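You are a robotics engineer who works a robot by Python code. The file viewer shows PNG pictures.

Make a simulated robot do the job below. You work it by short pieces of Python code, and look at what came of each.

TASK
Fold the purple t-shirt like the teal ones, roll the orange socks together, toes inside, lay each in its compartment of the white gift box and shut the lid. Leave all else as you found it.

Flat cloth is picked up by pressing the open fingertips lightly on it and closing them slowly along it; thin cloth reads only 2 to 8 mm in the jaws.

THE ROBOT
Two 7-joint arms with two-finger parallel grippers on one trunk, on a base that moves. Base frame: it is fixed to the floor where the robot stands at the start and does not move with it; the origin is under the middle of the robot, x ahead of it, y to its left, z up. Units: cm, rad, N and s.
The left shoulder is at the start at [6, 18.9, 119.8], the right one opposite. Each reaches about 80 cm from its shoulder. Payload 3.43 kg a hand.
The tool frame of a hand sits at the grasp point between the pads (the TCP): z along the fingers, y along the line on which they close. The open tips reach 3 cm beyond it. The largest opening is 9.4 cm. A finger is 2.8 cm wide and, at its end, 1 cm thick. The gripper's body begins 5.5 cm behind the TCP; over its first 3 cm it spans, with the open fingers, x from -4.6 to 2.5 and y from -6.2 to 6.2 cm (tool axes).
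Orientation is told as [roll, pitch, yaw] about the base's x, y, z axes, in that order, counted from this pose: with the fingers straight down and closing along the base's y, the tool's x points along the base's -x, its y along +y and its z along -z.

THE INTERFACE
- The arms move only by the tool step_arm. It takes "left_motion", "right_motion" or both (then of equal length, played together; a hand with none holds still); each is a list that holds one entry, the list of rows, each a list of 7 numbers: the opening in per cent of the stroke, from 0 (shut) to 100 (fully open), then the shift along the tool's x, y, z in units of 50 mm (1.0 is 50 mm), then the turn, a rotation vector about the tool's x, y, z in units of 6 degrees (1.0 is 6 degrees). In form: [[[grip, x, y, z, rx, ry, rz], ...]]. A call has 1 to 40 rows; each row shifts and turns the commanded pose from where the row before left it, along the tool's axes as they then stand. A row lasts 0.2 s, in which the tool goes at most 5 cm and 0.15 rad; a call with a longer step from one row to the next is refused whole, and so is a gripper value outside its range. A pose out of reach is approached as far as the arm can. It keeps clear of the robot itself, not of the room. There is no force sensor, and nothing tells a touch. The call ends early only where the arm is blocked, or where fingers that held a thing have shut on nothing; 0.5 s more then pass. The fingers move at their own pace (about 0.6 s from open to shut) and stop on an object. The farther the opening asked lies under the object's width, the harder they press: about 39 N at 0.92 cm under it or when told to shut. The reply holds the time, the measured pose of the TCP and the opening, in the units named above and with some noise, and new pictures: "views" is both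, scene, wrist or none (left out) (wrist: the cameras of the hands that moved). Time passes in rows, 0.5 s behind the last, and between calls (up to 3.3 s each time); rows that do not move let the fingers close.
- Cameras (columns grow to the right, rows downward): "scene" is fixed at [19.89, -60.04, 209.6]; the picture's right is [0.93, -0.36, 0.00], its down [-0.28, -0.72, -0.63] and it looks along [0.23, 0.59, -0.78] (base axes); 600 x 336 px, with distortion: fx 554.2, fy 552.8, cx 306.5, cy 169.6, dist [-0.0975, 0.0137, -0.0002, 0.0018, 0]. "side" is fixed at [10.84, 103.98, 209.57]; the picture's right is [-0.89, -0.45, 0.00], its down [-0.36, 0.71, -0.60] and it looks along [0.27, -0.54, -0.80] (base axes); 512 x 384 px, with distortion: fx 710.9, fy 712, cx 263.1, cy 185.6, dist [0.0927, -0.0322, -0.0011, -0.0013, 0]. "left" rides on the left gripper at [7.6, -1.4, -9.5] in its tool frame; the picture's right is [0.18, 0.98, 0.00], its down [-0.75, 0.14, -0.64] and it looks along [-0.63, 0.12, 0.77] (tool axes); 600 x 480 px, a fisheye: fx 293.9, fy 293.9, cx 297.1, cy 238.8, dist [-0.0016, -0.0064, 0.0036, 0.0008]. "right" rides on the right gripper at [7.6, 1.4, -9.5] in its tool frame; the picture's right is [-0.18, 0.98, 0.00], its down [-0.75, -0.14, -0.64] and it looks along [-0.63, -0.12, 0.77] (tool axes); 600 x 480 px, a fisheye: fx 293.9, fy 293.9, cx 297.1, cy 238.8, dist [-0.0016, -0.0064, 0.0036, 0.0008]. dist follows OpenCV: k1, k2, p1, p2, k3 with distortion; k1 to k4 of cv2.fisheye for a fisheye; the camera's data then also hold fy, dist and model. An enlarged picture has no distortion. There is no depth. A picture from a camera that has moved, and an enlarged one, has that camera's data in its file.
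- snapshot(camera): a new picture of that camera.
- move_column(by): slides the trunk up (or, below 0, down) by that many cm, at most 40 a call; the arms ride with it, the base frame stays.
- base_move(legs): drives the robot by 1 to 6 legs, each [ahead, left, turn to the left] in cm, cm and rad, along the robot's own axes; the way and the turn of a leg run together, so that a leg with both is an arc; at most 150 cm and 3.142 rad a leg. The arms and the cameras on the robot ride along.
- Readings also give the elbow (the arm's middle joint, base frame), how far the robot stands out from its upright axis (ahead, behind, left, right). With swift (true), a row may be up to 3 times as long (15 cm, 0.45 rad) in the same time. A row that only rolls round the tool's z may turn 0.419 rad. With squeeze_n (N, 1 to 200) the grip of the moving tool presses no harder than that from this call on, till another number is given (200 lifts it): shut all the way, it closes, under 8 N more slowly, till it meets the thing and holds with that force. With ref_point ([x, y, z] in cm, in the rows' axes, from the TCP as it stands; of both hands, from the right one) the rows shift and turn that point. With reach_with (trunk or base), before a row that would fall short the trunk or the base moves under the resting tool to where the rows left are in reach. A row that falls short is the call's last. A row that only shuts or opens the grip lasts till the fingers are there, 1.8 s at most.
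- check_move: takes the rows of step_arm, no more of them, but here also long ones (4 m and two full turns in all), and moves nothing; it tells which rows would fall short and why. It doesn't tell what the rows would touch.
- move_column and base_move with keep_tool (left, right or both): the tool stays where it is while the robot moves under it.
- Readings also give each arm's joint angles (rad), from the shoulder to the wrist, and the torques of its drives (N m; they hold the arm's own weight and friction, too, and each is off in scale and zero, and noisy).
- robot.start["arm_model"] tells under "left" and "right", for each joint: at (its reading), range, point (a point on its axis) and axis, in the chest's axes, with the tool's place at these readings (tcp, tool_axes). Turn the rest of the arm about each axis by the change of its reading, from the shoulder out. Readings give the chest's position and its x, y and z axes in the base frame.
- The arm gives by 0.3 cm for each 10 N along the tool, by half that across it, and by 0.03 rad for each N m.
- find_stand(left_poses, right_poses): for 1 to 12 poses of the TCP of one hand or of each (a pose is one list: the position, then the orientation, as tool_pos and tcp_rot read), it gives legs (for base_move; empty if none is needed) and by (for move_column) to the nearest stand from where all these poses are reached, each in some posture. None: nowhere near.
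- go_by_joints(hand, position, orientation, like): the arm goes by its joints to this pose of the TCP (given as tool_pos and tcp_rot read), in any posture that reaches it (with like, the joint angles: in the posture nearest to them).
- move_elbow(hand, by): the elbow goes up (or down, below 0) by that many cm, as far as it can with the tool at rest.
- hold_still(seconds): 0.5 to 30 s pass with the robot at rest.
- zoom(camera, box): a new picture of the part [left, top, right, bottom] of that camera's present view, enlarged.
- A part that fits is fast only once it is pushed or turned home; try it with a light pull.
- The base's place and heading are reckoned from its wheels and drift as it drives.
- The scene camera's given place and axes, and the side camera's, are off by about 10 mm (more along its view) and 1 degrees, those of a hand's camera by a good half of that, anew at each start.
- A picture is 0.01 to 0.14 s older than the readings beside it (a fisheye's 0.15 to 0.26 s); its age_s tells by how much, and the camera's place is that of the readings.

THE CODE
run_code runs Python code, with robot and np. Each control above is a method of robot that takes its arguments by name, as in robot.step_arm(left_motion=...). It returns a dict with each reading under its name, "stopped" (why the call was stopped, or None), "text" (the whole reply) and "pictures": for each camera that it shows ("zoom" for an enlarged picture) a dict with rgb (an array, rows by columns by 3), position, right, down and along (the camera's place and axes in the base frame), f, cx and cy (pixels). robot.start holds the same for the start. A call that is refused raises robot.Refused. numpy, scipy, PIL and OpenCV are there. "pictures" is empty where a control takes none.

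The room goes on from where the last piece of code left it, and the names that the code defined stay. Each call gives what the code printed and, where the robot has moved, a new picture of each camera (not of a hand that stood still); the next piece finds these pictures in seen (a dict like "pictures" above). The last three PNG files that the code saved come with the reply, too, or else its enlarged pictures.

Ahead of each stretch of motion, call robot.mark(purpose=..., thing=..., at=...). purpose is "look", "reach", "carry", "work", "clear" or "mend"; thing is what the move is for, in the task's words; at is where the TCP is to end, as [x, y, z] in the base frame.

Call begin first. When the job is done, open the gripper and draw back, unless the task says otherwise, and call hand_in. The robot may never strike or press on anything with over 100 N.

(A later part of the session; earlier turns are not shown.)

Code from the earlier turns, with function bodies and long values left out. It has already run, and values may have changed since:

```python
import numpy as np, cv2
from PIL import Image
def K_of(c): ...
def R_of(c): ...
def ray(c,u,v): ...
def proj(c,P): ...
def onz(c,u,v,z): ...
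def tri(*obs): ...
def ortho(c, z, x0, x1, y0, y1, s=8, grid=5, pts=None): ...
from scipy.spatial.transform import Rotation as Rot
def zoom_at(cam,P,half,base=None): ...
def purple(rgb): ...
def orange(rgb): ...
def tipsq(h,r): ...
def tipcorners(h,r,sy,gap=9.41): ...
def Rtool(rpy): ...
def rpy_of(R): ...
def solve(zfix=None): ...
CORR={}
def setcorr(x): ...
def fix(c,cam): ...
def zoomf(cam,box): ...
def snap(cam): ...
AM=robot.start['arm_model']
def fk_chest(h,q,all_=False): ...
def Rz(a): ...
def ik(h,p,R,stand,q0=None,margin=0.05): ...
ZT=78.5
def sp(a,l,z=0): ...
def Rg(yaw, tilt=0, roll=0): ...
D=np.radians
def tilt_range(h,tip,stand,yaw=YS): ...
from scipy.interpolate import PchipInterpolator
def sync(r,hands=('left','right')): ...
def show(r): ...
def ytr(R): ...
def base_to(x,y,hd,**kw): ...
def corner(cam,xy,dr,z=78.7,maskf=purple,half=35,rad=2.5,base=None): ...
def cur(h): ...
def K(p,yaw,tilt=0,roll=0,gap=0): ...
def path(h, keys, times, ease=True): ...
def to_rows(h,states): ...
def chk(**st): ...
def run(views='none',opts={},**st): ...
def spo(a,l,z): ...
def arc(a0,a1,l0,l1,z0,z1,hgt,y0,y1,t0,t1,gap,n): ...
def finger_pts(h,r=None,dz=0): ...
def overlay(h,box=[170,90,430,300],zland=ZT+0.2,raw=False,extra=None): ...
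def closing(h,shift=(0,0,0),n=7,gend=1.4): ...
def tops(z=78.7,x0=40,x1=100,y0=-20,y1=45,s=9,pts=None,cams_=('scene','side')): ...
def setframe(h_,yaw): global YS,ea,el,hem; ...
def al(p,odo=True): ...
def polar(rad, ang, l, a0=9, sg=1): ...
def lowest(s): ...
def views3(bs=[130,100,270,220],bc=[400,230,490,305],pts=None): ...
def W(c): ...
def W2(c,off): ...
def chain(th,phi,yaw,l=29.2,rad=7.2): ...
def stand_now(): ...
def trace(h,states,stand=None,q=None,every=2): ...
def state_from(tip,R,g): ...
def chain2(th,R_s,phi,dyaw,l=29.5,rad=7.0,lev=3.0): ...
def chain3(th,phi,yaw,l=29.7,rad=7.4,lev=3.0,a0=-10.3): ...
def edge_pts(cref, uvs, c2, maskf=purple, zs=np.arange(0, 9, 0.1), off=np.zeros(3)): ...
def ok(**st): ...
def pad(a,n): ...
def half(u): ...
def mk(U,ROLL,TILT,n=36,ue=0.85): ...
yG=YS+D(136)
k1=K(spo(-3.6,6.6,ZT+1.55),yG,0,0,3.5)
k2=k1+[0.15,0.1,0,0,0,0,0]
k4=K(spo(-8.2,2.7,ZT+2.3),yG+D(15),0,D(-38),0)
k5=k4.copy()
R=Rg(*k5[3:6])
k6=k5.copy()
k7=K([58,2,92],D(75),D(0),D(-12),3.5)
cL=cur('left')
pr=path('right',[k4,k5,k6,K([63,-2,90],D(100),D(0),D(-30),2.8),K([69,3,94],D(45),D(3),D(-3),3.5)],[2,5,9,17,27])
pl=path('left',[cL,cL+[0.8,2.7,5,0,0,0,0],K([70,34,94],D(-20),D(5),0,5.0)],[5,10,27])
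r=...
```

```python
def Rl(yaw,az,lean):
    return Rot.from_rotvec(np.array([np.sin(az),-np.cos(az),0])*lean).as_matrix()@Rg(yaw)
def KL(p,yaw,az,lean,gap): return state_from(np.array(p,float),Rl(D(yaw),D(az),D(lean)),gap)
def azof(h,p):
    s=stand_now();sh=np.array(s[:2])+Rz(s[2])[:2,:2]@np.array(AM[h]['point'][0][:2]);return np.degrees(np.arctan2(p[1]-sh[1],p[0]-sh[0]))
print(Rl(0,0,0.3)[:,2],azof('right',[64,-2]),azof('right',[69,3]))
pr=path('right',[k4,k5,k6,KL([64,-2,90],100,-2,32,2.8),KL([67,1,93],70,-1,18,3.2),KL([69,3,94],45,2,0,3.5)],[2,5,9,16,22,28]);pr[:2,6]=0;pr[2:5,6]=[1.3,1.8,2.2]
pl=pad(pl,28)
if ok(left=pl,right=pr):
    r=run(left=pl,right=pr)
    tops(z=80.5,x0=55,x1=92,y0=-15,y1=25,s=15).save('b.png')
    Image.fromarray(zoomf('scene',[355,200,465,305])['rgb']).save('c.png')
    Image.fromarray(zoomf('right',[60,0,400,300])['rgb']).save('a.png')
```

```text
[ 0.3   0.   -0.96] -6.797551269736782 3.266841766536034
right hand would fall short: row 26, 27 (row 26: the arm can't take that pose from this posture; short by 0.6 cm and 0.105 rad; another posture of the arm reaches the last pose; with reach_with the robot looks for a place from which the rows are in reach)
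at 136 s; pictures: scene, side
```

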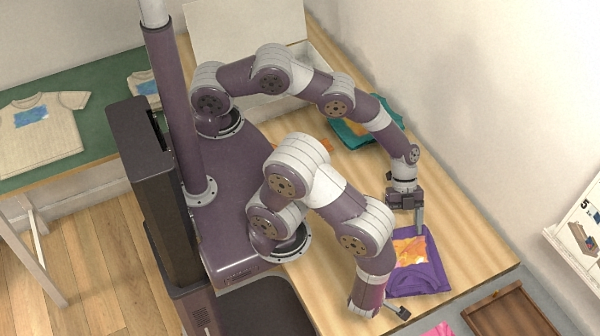

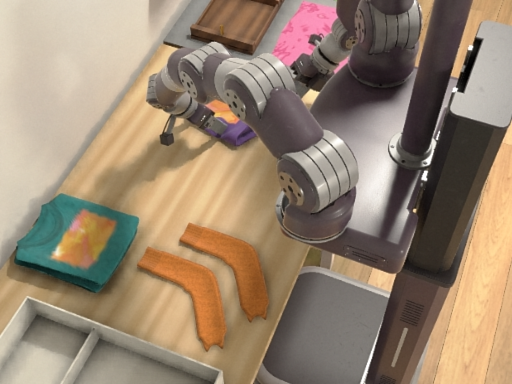

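```python
def to_arm(h,s):
    R=Rg(*s[3:6]);z=R[:,2];lean=np.arccos(np.clip(-z[2],-1,1));a=np.arctan2(z[1],z[0])
    R_=Rot.from_rotvec(np.array([np.sin(a),-np.cos(a),0])*lean).as_matrix().T@R
    yaw=np.arctan2(-R_[1,0],-R_[0,0]);az=D(azof(h,s[:3]))
    return np.r_[s[:3],yaw,lean*np.cos(a-az),lean*np.sin(a-az),s[6]]
def from_arm(h,k):
    az=D(azof(h,k[:3]));lean=np.hypot(k[4],k[5]);a=az+np.arctan2(k[5],k[4])
    return state_from(k[:3],Rl(k[3],a,lean),k[6])
def A(p,yaw,rad=0,side=0,gap=0): return np.r_[p,D(yaw),D(rad),D(side),gap]
def apath(h,keys,times,start=None,unwrap=True):
    X=np.array([to_arm(h,cur(h) if start is None else start)]+list(keys));T=np.array([0]+list(times),float)
    if unwrap: X[:,3]=np.unwrap(X[:,3])
    X=np.vstack([X[0],X,X[-1]]);T=np.r_[-1,T,T[-1]+1]
    return np.array([from_arm(h,k) for k in PchipInterpolator(T,X)(np.arange(1,times[-1]+1))])
p0=path('right',[k4,k5,k6],[2,5,9]);p0[:2,6]=0;p0[2:5,6]=[1.3,1.8,2.2]
pr=np.vstack([p0,apath('right',[A([64,-2,90],105,32,0,2.8),A([67,1,93],75,18,0,3.2),A([70,3,94],45,0,0,3.5)],[8,14,20],start=k6)])
pl=pad(pl,len(pr))
if ok(left=pl,right=pr):
    r=run(left=pl,right=pr)
    tops(z=80.5,x0=55,x1=92,y0=-15,y1=25,s=15).save('b.png')
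    Image.fromarray(zoomf('scene',[355,200,465,305])['rgb']).save('c.png')
    Image.fromarray(zoomf('right',[60,0,400,300])['rgb']).save('a.png')
```

```text
right hand would fall short: row 16, 27, 28 (row 16: the arm would meet the robot's body; short by 0.5 cm and 0.035 rad; another posture of the arm reaches the last pose; with reach_with the robot looks for a place from which the rows are in reach)
at 136 s; pictures: scene, side
```

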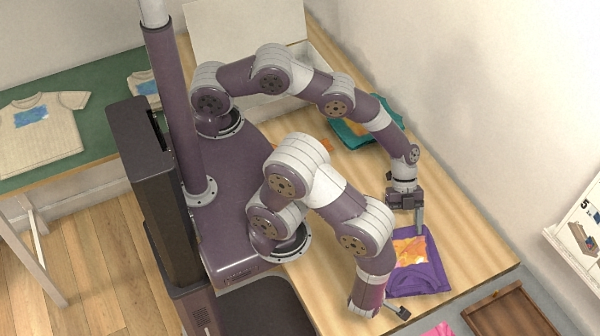

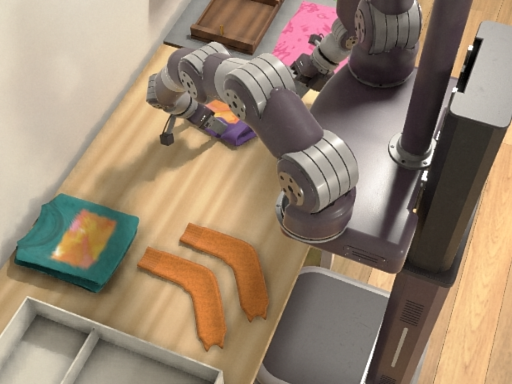

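```python
def quiet(**st):
    kw={}
    for h,s in st.items():
        rows=to_rows(h,s)[0];a=np.array(rows);kw[h+'_motion']=[rows]
        if np.linalg.norm(a[:,1:4],axis=1).max()*5>4.95 or np.linalg.norm(a[:,4:],axis=1).max()*D(6)>0.149: return 'long'
    return robot.check_move(**kw)['text']
found=None
for xe in (72,76):
  for lean1 in (26,32):
    for side in (0,-4,4):
        pr=np.vstack([p0,apath('right',[A([66,-2,88.5],105,lean1,side,2.8),A([xe-3,1,92],75,18,side/2,3.2),A([xe,3,94],45,0,0,3.5)],[8,14,20],start=k6)])
        t=quiet(right=pr);print(xe,lean1,side,t[:110])
        if 'every' in t and found is None: found=pr
```

```text
72 26 0 every row is in reach
72 26 -4 right hand would fall short: row 26, 27, 28 (row 26: the arm can't take that pose from this posture; short by 
72 26 4 every row is in reach
72 32 0 every row is in reach
72 32 -4 right hand would fall short: row 26, 27, 28 (row 26: the arm can't take that pose from this posture; short by 
72 32 4 right hand would fall short: row 27, 28 (row 27: joint 5 at its end (1 is at the shoulder); short by 0.9 cm an
76 26 0 every row is in reach
76 26 -4 right hand would fall short: row 26, 27, 28 (row 26: the arm can't take that pose from this posture; short by 
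76 26 4 right hand would fall short: row 26, 27, 28 (row 26: the arm can't take that pose from this posture; short by 
76 32 0 every row is in reach
76 32 -4 right hand would fall short: row 26, 27, 28 (row 26: the arm can't take that pose from this posture; short by 
76 32 4 right hand would fall short: row 26, 27, 28 (row 26: the arm can't take that pose from this posture; short by
at 136 s; pictures: scene, side
```

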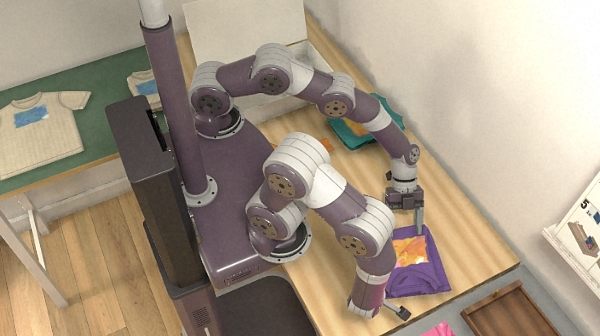

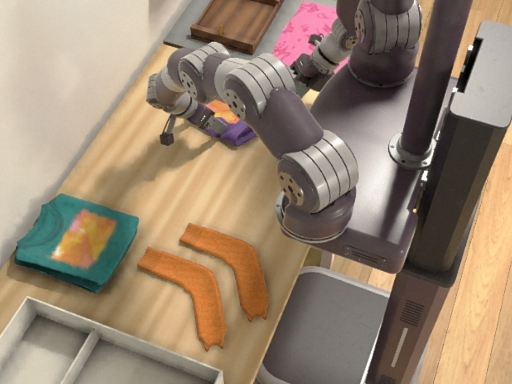

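```python
pr=found;pl=pad(pl,len(pr))
robot.mark(purpose='clear',thing='purple t-shirt',at=[72,3,97])
if ok(left=pl,right=pr):
    r=run(left=pl,right=pr)
    tops(z=80.5,x0=55,x1=92,y0=-15,y1=25,s=15).save('b.png')
    Image.fromarray(zoomf('scene',[355,200,465,305])['rgb']).save('c.png')
    Image.fromarray(zoomf('right',[100,0,480,300])['rgb']).save('a.png')
```

```text
every row is in reach
t 143.9 stopped None base [29.62, 20.05, 0.085]
  left tip [70.12 33.96 93.98] ytr [-19.82   4.98  -0.  ] gap 4.99 err [ 0.12 -0.04 -0.02] q [-0.21  0.57  0.25  2.01  0.08  0.23 -0.29] tq [ -0.58 -10.89  -7.39  -4.21  -0.06  -0.13   0.05]
  right tip [72.05  3.09 94.07] ytr [44.92  0.23  0.  ] gap 3.44 err [0.04 0.08 0.07] q [ 0.04  0.07  1.15  1.36  0.    0.56 -0.74] tq [  0.48  -8.25 -12.07  -2.93   0.28   0.11  -0.05]
at 144 s; pictures: scene, right, left, side, b.png, c.png, a.png
```

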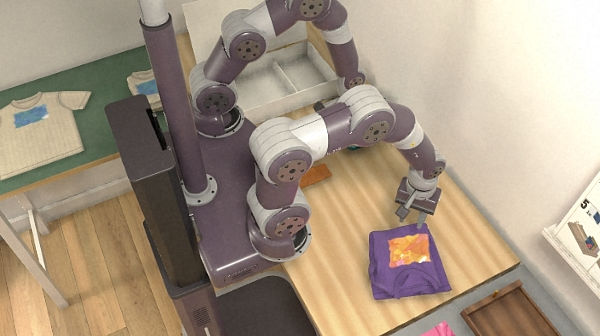

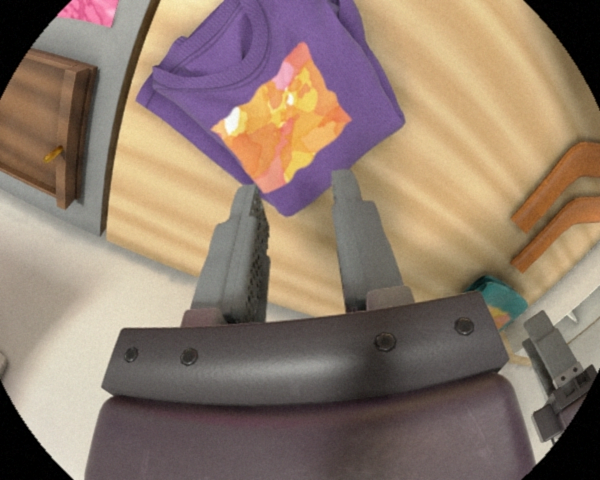

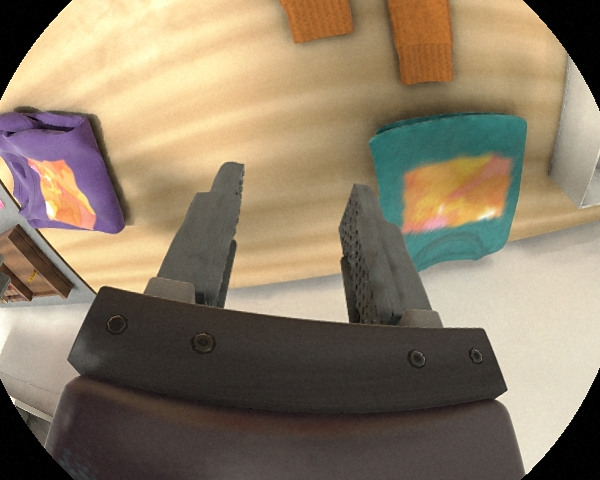

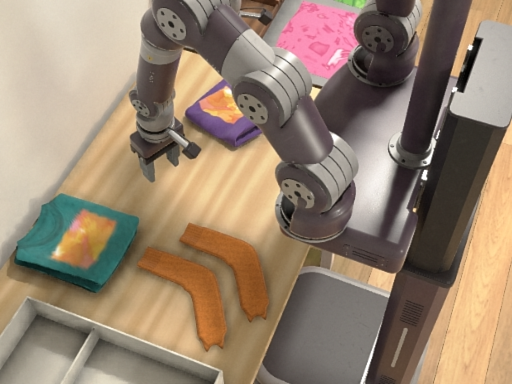

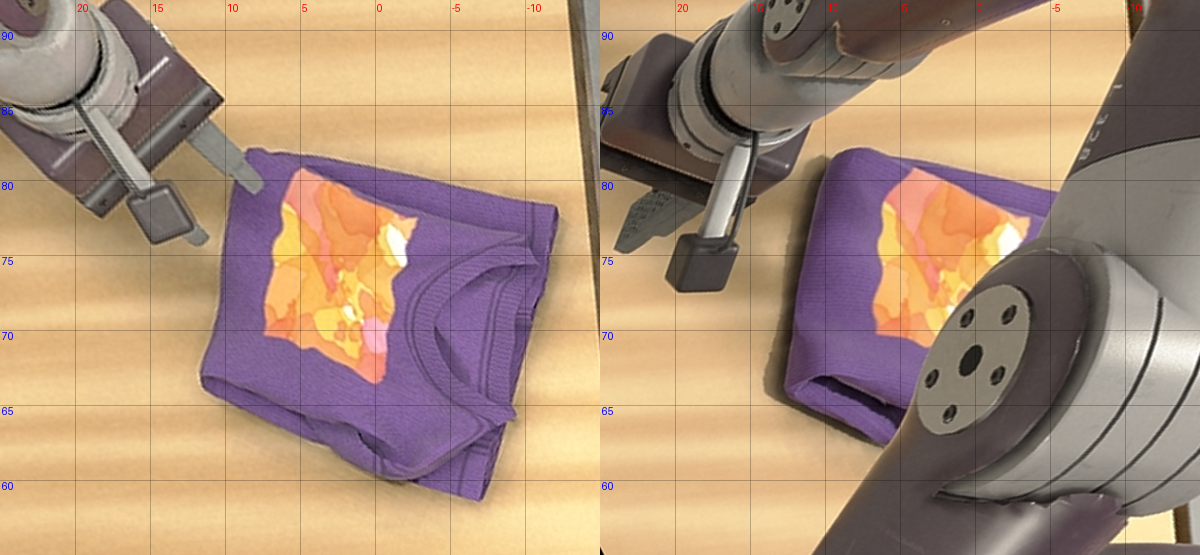

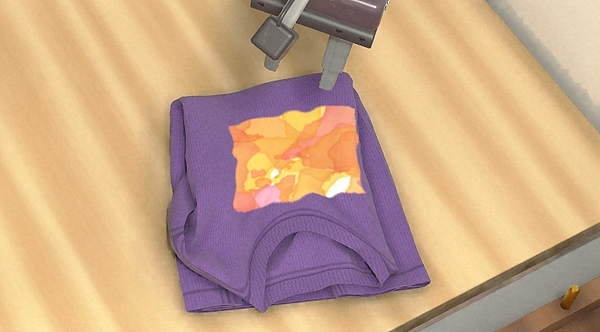

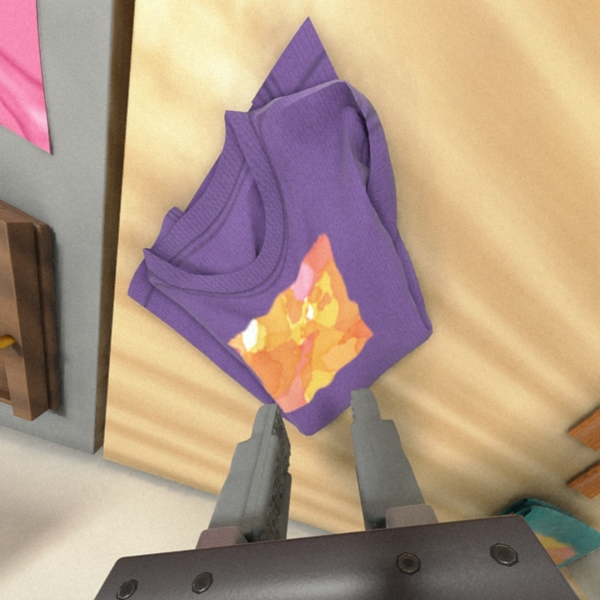

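```python
robot.mark(purpose='reach',thing='orange socks',at=[50,54,81.5])
r=base_to(11,38,D(10))
tops(z=79.3,x0=35,x1=76,y0=28,y1=68,s=15).save('b.png')
```

```text
t 146.2 stopped None base [11.61, 37.27, 0.171]
  left tip [50.18 55.12 94.05] ytr [-14.73   4.98   0.  ] gap 4.99 err [0. 0. 0.] q [-0.21  0.57  0.25  2.01  0.08  0.23 -0.29] tq [ -0.58 -10.67  -7.62  -4.3   -0.07  -0.01   0.07]
  right tip [54.96 24.5  94.1 ] ytr [50.08  0.17 -0.11] gap 3.44 err [0. 0. 0.] q [ 0.04  0.07  1.15  1.36  0.    0.56 -0.74] tq [  0.38  -7.6  -12.48  -3.1    0.22   0.24  -0.01]
at 146 s; pictures: scene, right, left, side, b.png
```

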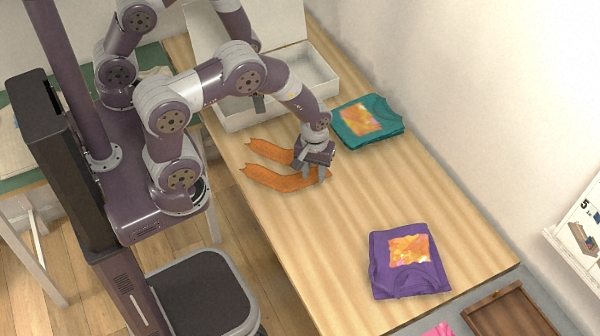

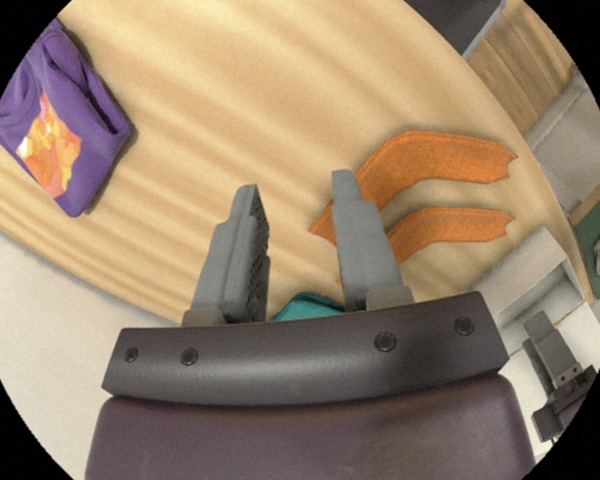

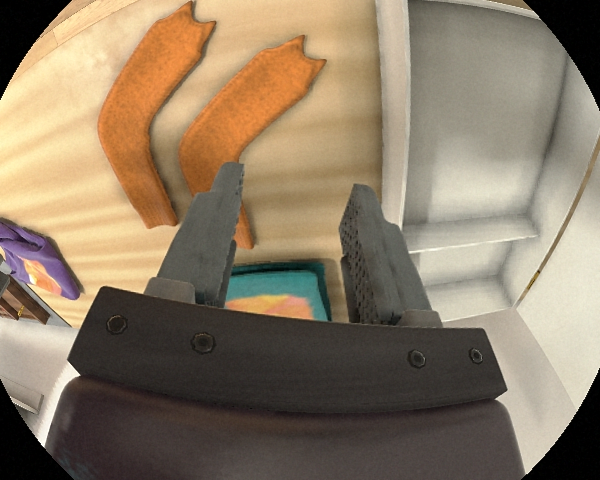

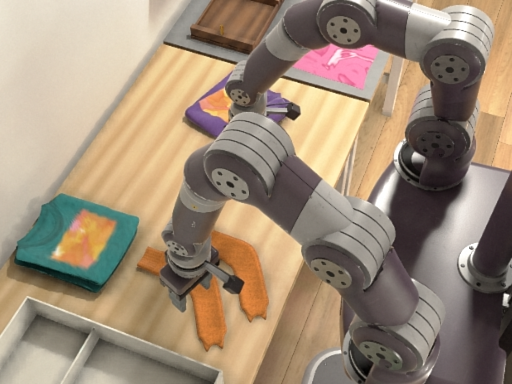

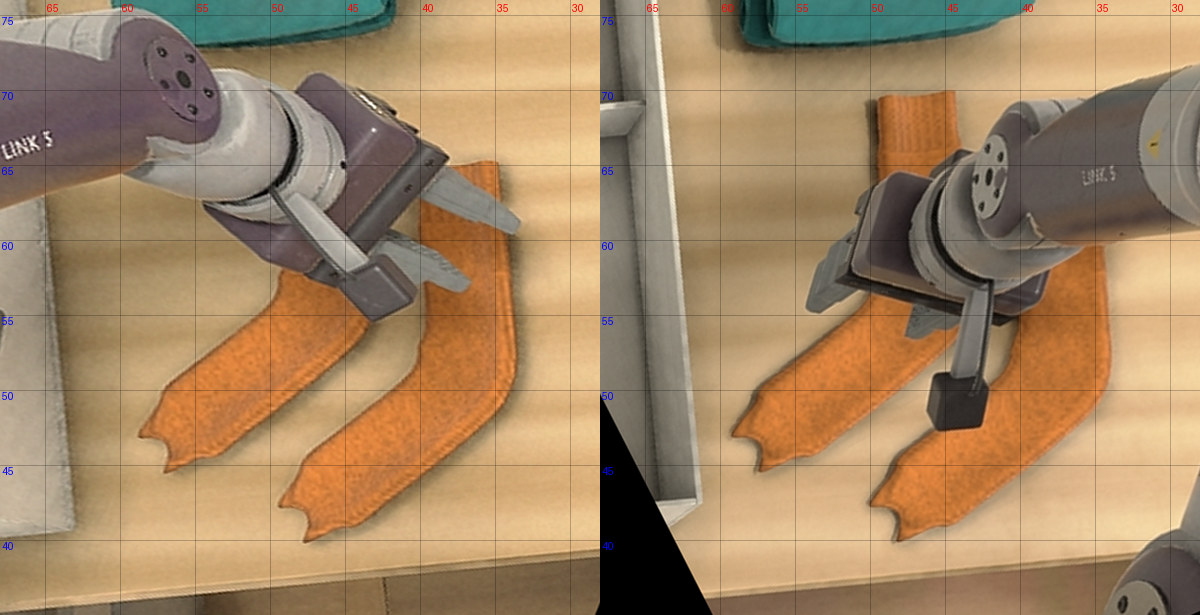

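```python
Image.fromarray(np.hstack([np.array(ortho(snap('left'),79.1,35,76,28,68,15)),np.array(ortho(snap('right'),79.1,35,76,28,68,15))])).save('b.png')
Image.fromarray(zoomf('left',[90,0,340,200])['rgb']).save('a.png')
Image.fromarray(zoomf('right',[370,110,530,270])['rgb']).save('c.png')
```

```text
at 146 s; pictures: b.png, a.png, c.png
```

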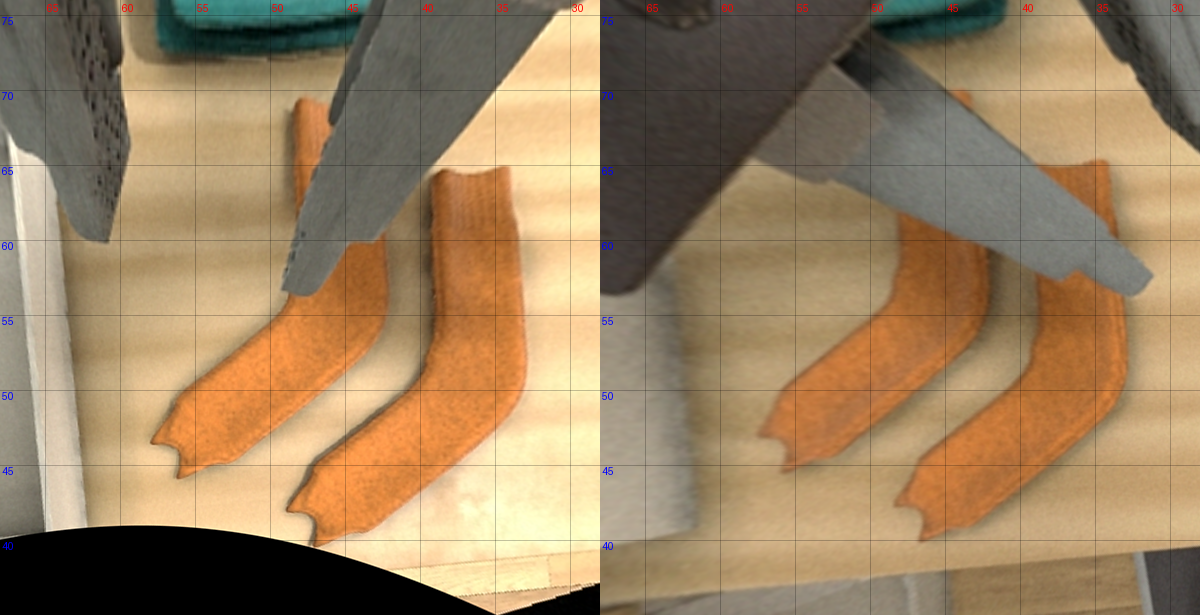

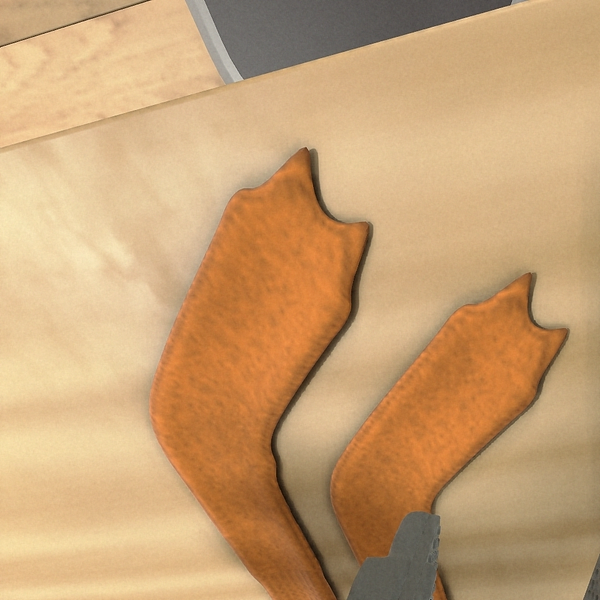

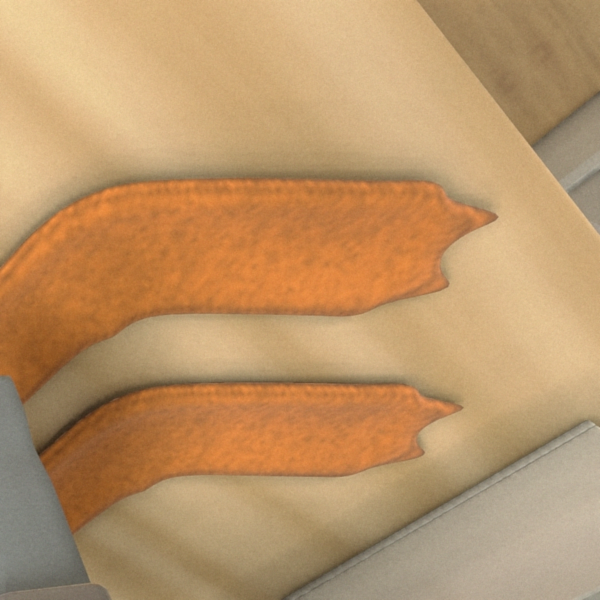

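```python
OFF=np.array([-0.5,-1.1,0])
gF=np.array([49.2,52.1,78.6]);gL=np.array([64.4,45.3,78.6])
pl=apath('left',[A(gF+[0,0.5,6],-47,1,0,7.4),A(gF,-51,0,0,7.4)],[15,23])
pr=apath('right',[A([62,38,91],115,0,0,6),A(gL+[0,-0.3,5],178,0,0,7.3),A(gL,183,0,0,7.3)],[10,19,23])
robot.mark(purpose='reach',thing='orange socks',at=list(gF+[0,0,3]))
if ok(left=pl,right=pr):
    r=run(left=pl[:21],right=pr[:21])
    a,cl=overlay('left',[150,70,450,320]);b,cr=overlay('right',[150,70,450,320])
    Image.fromarray(np.hstack([a,b])).save('a.png')
```

```text
right step too long 2.088528145688521 0.1509265198574546
every row is in reach
at 146 s; pictures: scene, side
```

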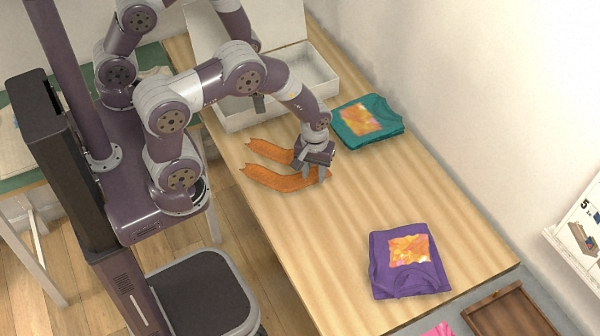

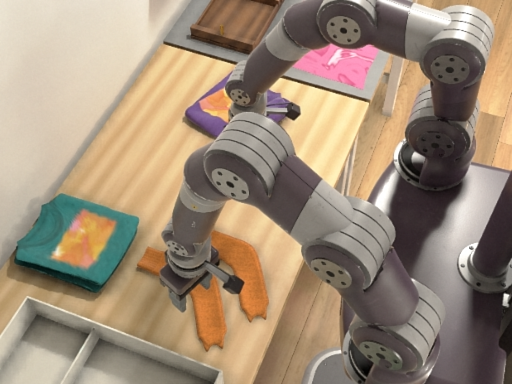

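```python
pl=apath('left',[A(gF+[0,0.5,6],-47,1,0,7.4),A(gF,-51,0,0,7.4)],[17,25])
pr=apath('right',[A([62,38,91],115,0,0,6),A(gL+[0,-0.3,5],178,0,0,7.3),A(gL,183,0,0,7.3)],[11,21,25])
if ok(left=pl,right=pr):
    r=run(left=pl[:23],right=pr[:23])
    a,cl=overlay('left',[150,70,450,320]);b,cr=overlay('right',[150,70,450,320])
    Image.fromarray(np.hstack([a,b])).save('a.png')
```

```text
every row is in reach
t 151.9 stopped None base [11.62, 37.26, 0.171]
  left tip [49.36 52.05 79.3 ] ytr [-50.42   0.23   0.17] gap 7.49 err [ 0.16 -0.1   0.01] q [-0.31  0.99  0.34  1.72 -0.01  0.08 -0.73] tq [ -0.75 -13.14  -7.24  -2.92  -0.12   0.07   0.1 ]
  right tip [64.49 45.21 80.6 ] ytr [-178.53    0.23   -0.34] gap 7.34 err [ 0.1  -0.02 -0.02] q [-0.35  1.11  0.65  0.61  0.01  0.77 -2.65] tq [  0.32 -14.35 -12.44  -3.49   0.27   0.06  -0.01]
at 152 s; pictures: scene, right, left, side, a.png
```

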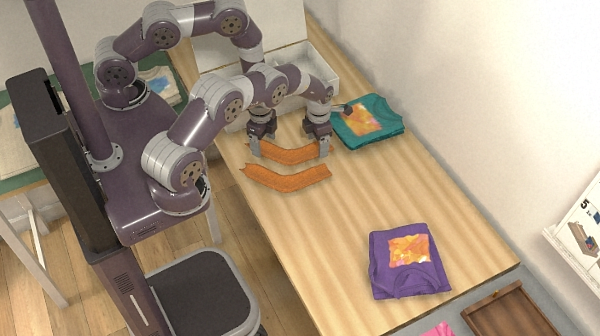

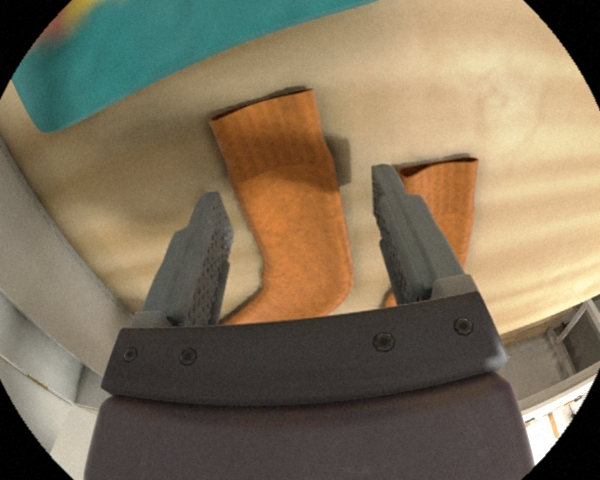

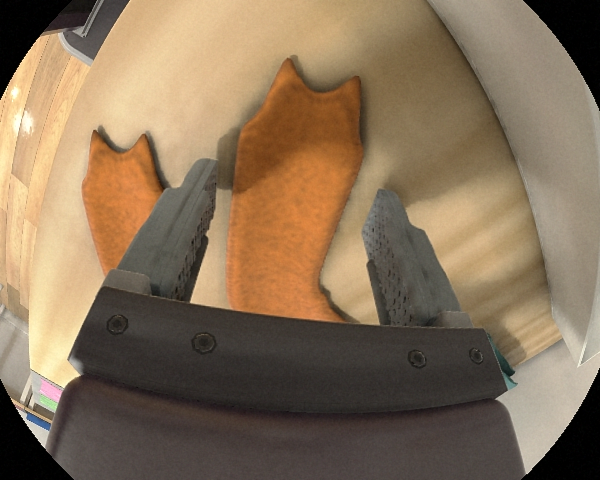

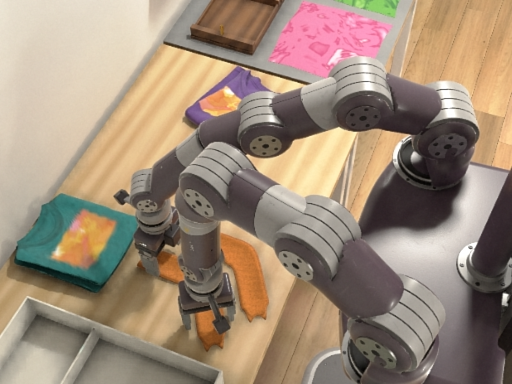

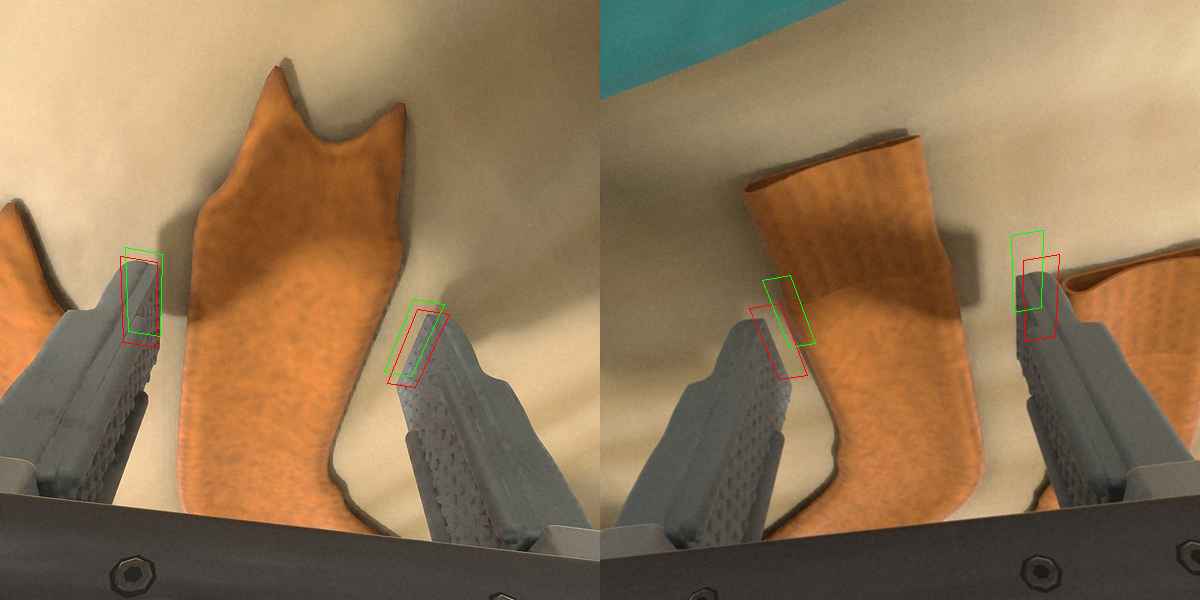

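```python
dp,Rd=CORR['right'];CORR['right']=(dp*0.3,Rot.from_rotvec(Rot.from_matrix(Rd).as_rotvec()*0.3).as_matrix())
kL=K(gF+[0.1,0.1,-0.05],D(-51),0,0,7.4);kR=K(gL+[0,0.85,-0.05],D(183),0,0,7.3)
pl=path('left',[kL],[3]);pr=path('right',[kR+[0,0,0.9,0,0,0,0],kR],[2,3])
def squeeze_rows(k,g1,n):
    out=[]
    for i in range(1,n+1):
        s=k.copy();s[6]=k[6]+(g1-k[6])*i/n;s[2]+=0.012*i;out.append(s)
    return np.array(out)
r=run(left=np.vstack([pl,squeeze_rows(kL,2.2,8)]),right=np.vstack([pr,squeeze_rows(kR,2.0,8)]))
Image.fromarray(np.hstack([zoomf('left',[170,40,430,300])['rgb'],zoomf('right',[170,40,430,300])['rgb']])).save('a.png')
Image.fromarray(zoomf('scene',[235,125,345,200])['rgb']).save('b.png')
```

```text
t 161.9 stopped None base [11.62, 37.26, 0.171]
  left tip [49.39 52.19 78.58] ytr [-50.88  -0.23   0.  ] gap 2.19 err [ 0.1  -0.02 -0.07] q [-0.31  1.02  0.34  1.7  -0.05  0.09 -0.7 ] tq [ -1.11 -13.7   -7.13  -2.33  -0.01   0.16   0.13]
  right tip [64.49 46.03 78.59] ytr [-177.1     0.29   -0.11] gap 1.95 err [ 0.11 -0.13 -0.06] q [-0.36  1.22  0.59  0.55  0.01  0.78 -2.66] tq [  0.53 -14.37 -12.7   -3.61   0.27   0.15  -0.03]
at 162 s; pictures: scene, right, left, side, a.png, b.png
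```

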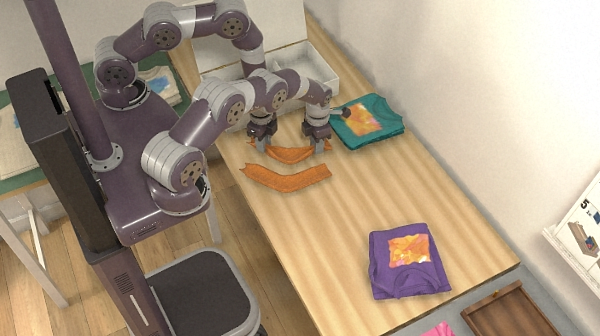

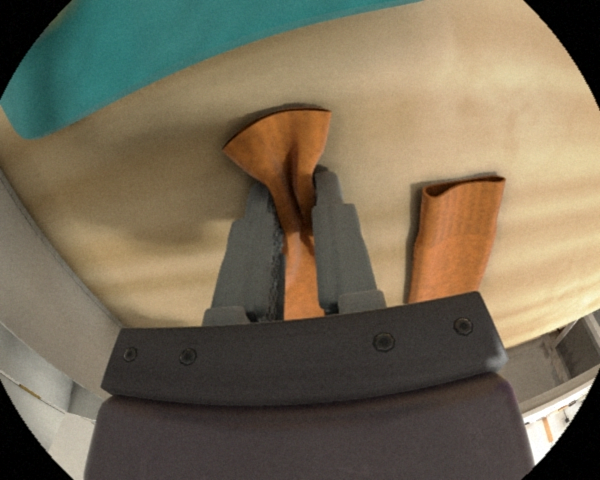

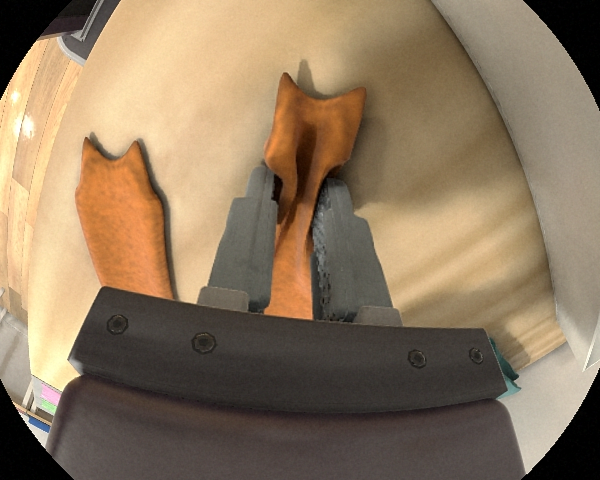

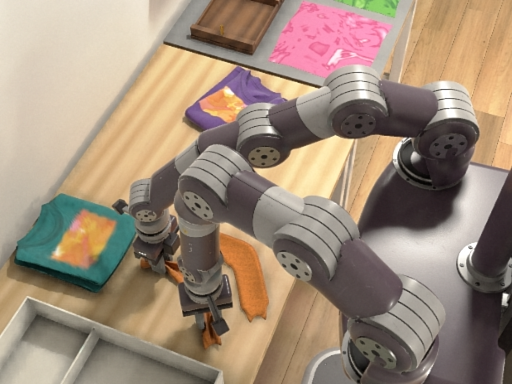

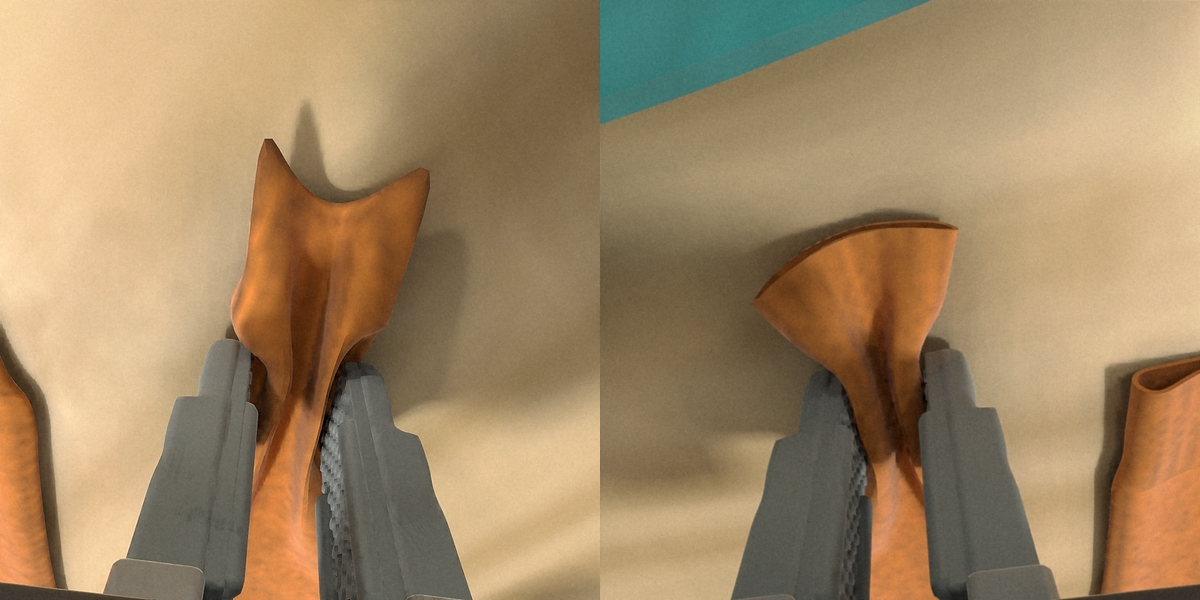

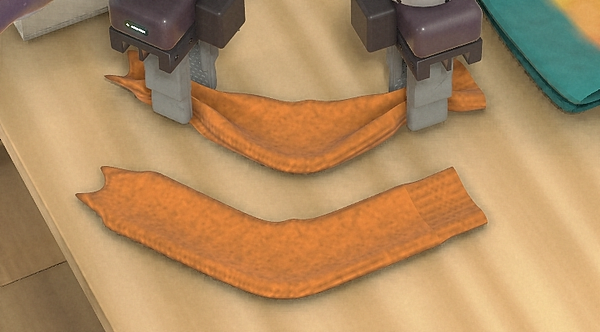

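```python
d=np.array([-4.55,-9.05,0,0,0,0,0]);up=np.array([0,0,1,0,0,0,0.])
cL,cR=cur('left'),cur('right')
pl=path('left',[cL+3.2*up+0.08*d,cL+3.6*up+0.6*d,cL+2.2*up+d],[4,9,14]);pr=path('right',[cR+3.2*up+0.08*d,cR+3.6*up+0.6*d,cR+2.2*up+d],[4,9,14])
robot.mark(purpose='carry',thing='orange socks',at=list((cL+d)[:3]+[0,0,3.8]))
if ok(left=pl,right=pr):
    r=run(left=pl,right=pr)
    Image.fromarray(np.hstack([zoomf('left',[170,40,430,300])['rgb'],zoomf('right',[170,40,430,300])['rgb']])).save('a.png')
    Image.fromarray(zoomf('scene',[235,135,345,205])['rgb']).save('b.png')
```

```text
every row is in reach
t 165.2 stopped None base [11.62, 37.26, 0.171]
  left tip [44.77 43.02 80.78] ytr [-50.99  -0.29  -0.  ] gap 2.19 err [ 0.03 -0.14 -0.07] q [-0.6   0.91  0.4   1.78 -0.05  0.06 -0.41] tq [ -0.88 -12.43  -7.29  -2.93  -0.05   0.01   0.05]
  right tip [59.87 36.97 80.81] ytr [-177.16    0.23   -0.11] gap 1.95 err [ 0.03 -0.14 -0.04] q [-0.24  0.78  0.93  0.91  0.01  0.52 -2.78] tq [  0.16 -11.63 -11.9   -3.     0.18   0.22   0.01]
at 165 s; pictures: scene, right, left, side, a.png, b.png
```

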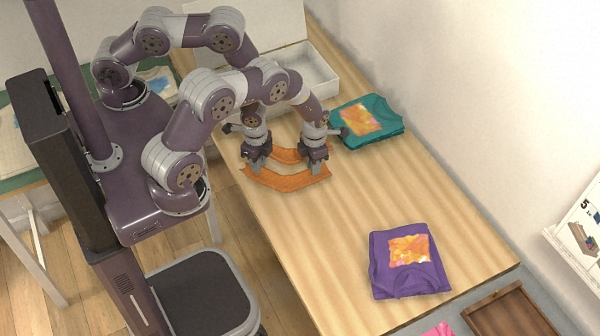

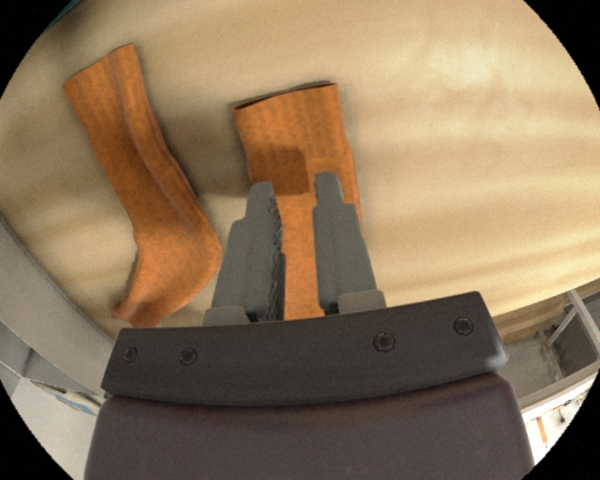

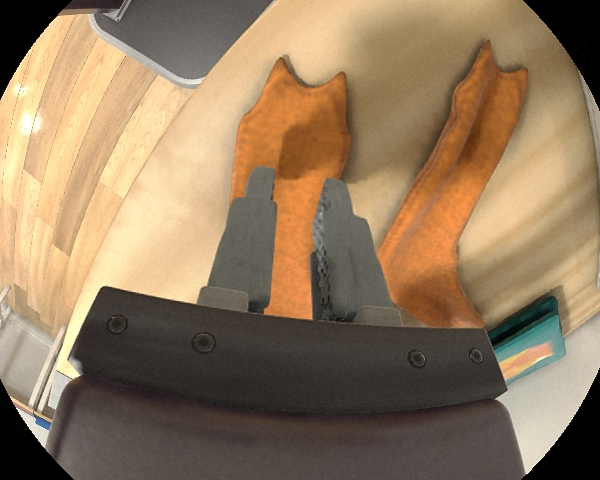

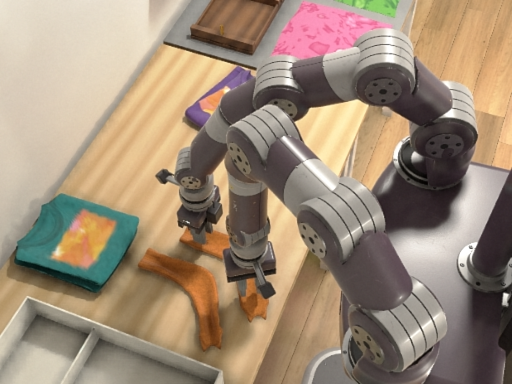

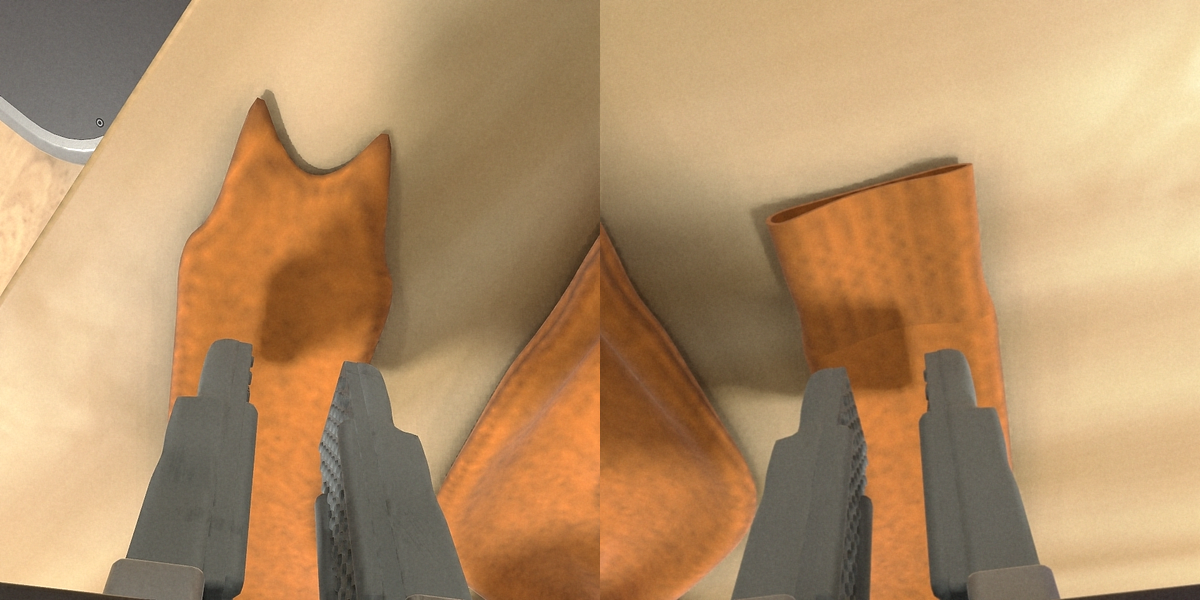

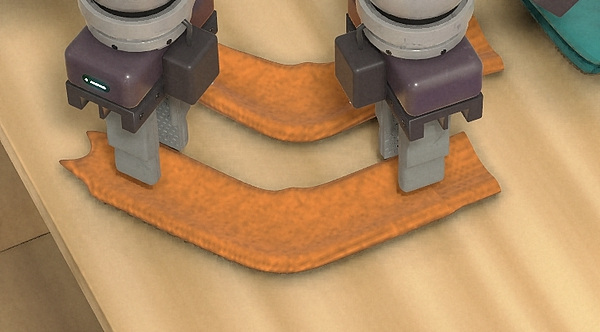

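```python
robot.mark(purpose='mend',thing='orange socks',at=list(gF+[0,0,3]))
kL=K(gF+[0.3,-0.15,-0.05],D(-51),0,0,4.4);kR=K(gL+[0,0.85,-0.05],D(183),0,0,4.2)
pl=path('left',[kL+[-1.5,-3,4,0,0,0,0],kL+[0,0,2,0,0,0,0],kL],[5,8,11]);pr=path('right',[kR+[-1.5,-3,4,0,0,0,0],kR+[0,0,2,0,0,0,0],kR],[5,8,11])
if ok(left=pl,right=pr):
    r=run(left=pl,right=pr)
    a,cl=overlay('left',[150,70,450,320],0);b,cr=overlay('right',[150,70,450,320],0)
    Image.fromarray(np.hstack([a,b])).save('a.png')
```

```text
every row is in reach
t 167.9 stopped None base [11.62, 37.26, 0.171]
  left tip [49.57 51.92 78.46] ytr [-50.88   0.29  -0.  ] gap 4.5 err [ 0.06 -0.02 -0.09] q [-0.31  1.01  0.36  1.68  0.02  0.09 -0.77] tq [ -0.66 -13.47  -7.17  -2.79  -0.1    0.01   0.13]
  right tip [64.45 46.12 78.53] ytr [-177.1     0.23   -0.29] gap 4.14 err [ 0.06 -0.04 -0.02] q [-0.37  1.22  0.58  0.57  0.01  0.77 -2.66] tq [  0.5  -13.87 -12.76  -3.69   0.28   0.15  -0.01]
at 168 s; pictures: scene, right, left, side, a.png
```

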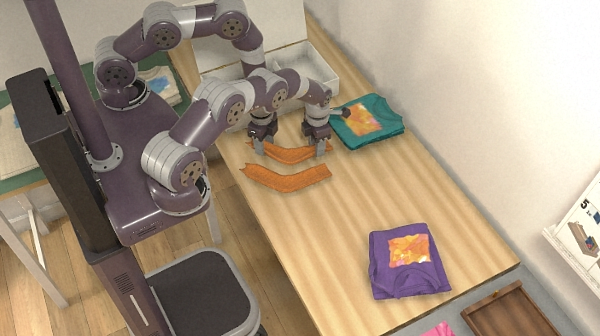

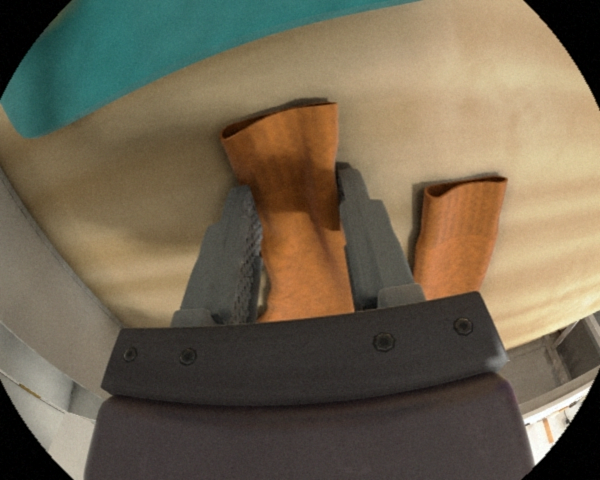

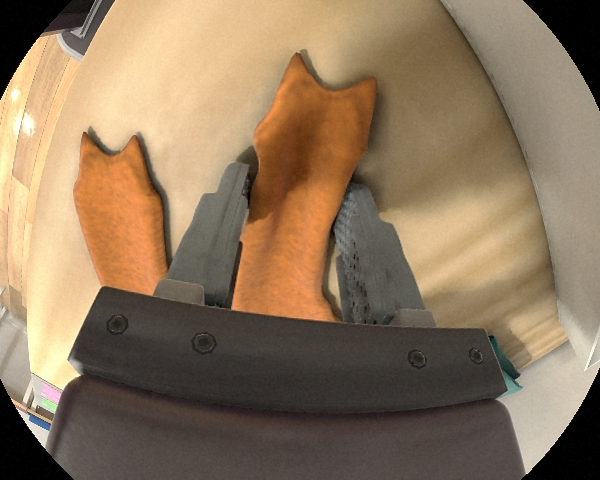

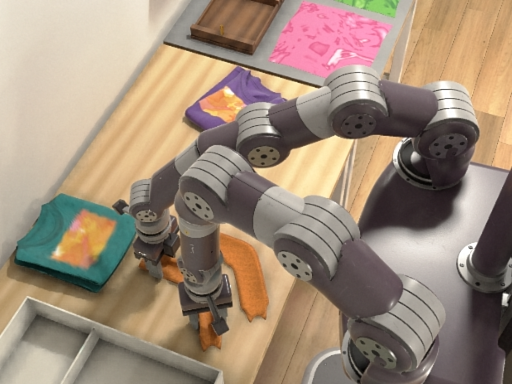

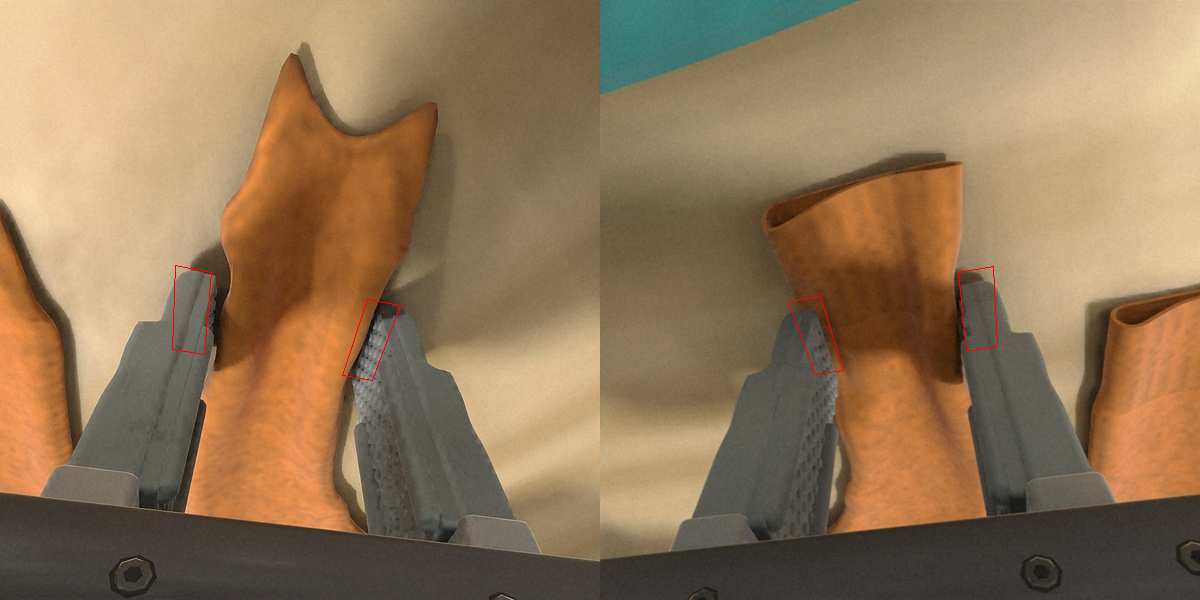

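```python
import inspect
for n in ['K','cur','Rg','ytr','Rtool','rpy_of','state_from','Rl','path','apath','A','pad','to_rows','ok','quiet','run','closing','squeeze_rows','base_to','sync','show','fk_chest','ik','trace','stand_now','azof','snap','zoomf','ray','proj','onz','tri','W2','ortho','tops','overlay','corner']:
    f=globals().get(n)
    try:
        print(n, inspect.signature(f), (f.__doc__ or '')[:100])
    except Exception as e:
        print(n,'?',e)
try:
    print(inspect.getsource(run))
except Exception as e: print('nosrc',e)
print(cur('left'),cur('right'))
from PIL import Image
for c in ['left','right']:
    p=robot.snapshot(camera=c)['pictures'][c]
    Image.fromarray(p['rgb']).save(f'/tmp/{c}.png')
z=robot.zoom(camera='side',box=[130,100,400,300])['pictures']['zoom']
Image.fromarray(z['rgb']).save('/tmp/z.png')
```

```text
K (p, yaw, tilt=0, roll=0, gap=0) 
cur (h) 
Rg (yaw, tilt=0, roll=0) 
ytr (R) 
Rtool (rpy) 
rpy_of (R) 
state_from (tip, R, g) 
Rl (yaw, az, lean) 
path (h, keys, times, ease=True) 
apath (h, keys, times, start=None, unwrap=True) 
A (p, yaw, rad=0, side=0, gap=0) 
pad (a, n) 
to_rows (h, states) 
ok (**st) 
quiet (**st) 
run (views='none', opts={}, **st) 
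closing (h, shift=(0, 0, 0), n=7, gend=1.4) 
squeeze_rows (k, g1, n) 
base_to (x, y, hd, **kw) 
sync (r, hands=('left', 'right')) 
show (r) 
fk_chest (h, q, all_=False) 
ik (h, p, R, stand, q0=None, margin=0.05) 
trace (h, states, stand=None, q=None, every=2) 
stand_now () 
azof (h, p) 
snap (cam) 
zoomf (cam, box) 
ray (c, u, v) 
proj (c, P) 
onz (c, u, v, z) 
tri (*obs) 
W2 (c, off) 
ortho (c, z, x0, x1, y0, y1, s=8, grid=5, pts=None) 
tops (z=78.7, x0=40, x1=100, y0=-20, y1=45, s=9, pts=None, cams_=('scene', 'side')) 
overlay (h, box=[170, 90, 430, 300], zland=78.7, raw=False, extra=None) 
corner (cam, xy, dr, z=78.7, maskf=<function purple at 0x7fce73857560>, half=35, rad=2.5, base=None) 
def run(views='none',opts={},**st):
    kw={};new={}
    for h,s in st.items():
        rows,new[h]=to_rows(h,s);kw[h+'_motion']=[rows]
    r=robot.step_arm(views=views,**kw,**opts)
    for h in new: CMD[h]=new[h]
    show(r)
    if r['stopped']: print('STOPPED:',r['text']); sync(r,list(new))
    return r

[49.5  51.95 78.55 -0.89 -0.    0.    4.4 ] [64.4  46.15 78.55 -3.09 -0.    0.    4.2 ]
at 168 s; pictures: left.png, right.png, z.png
```

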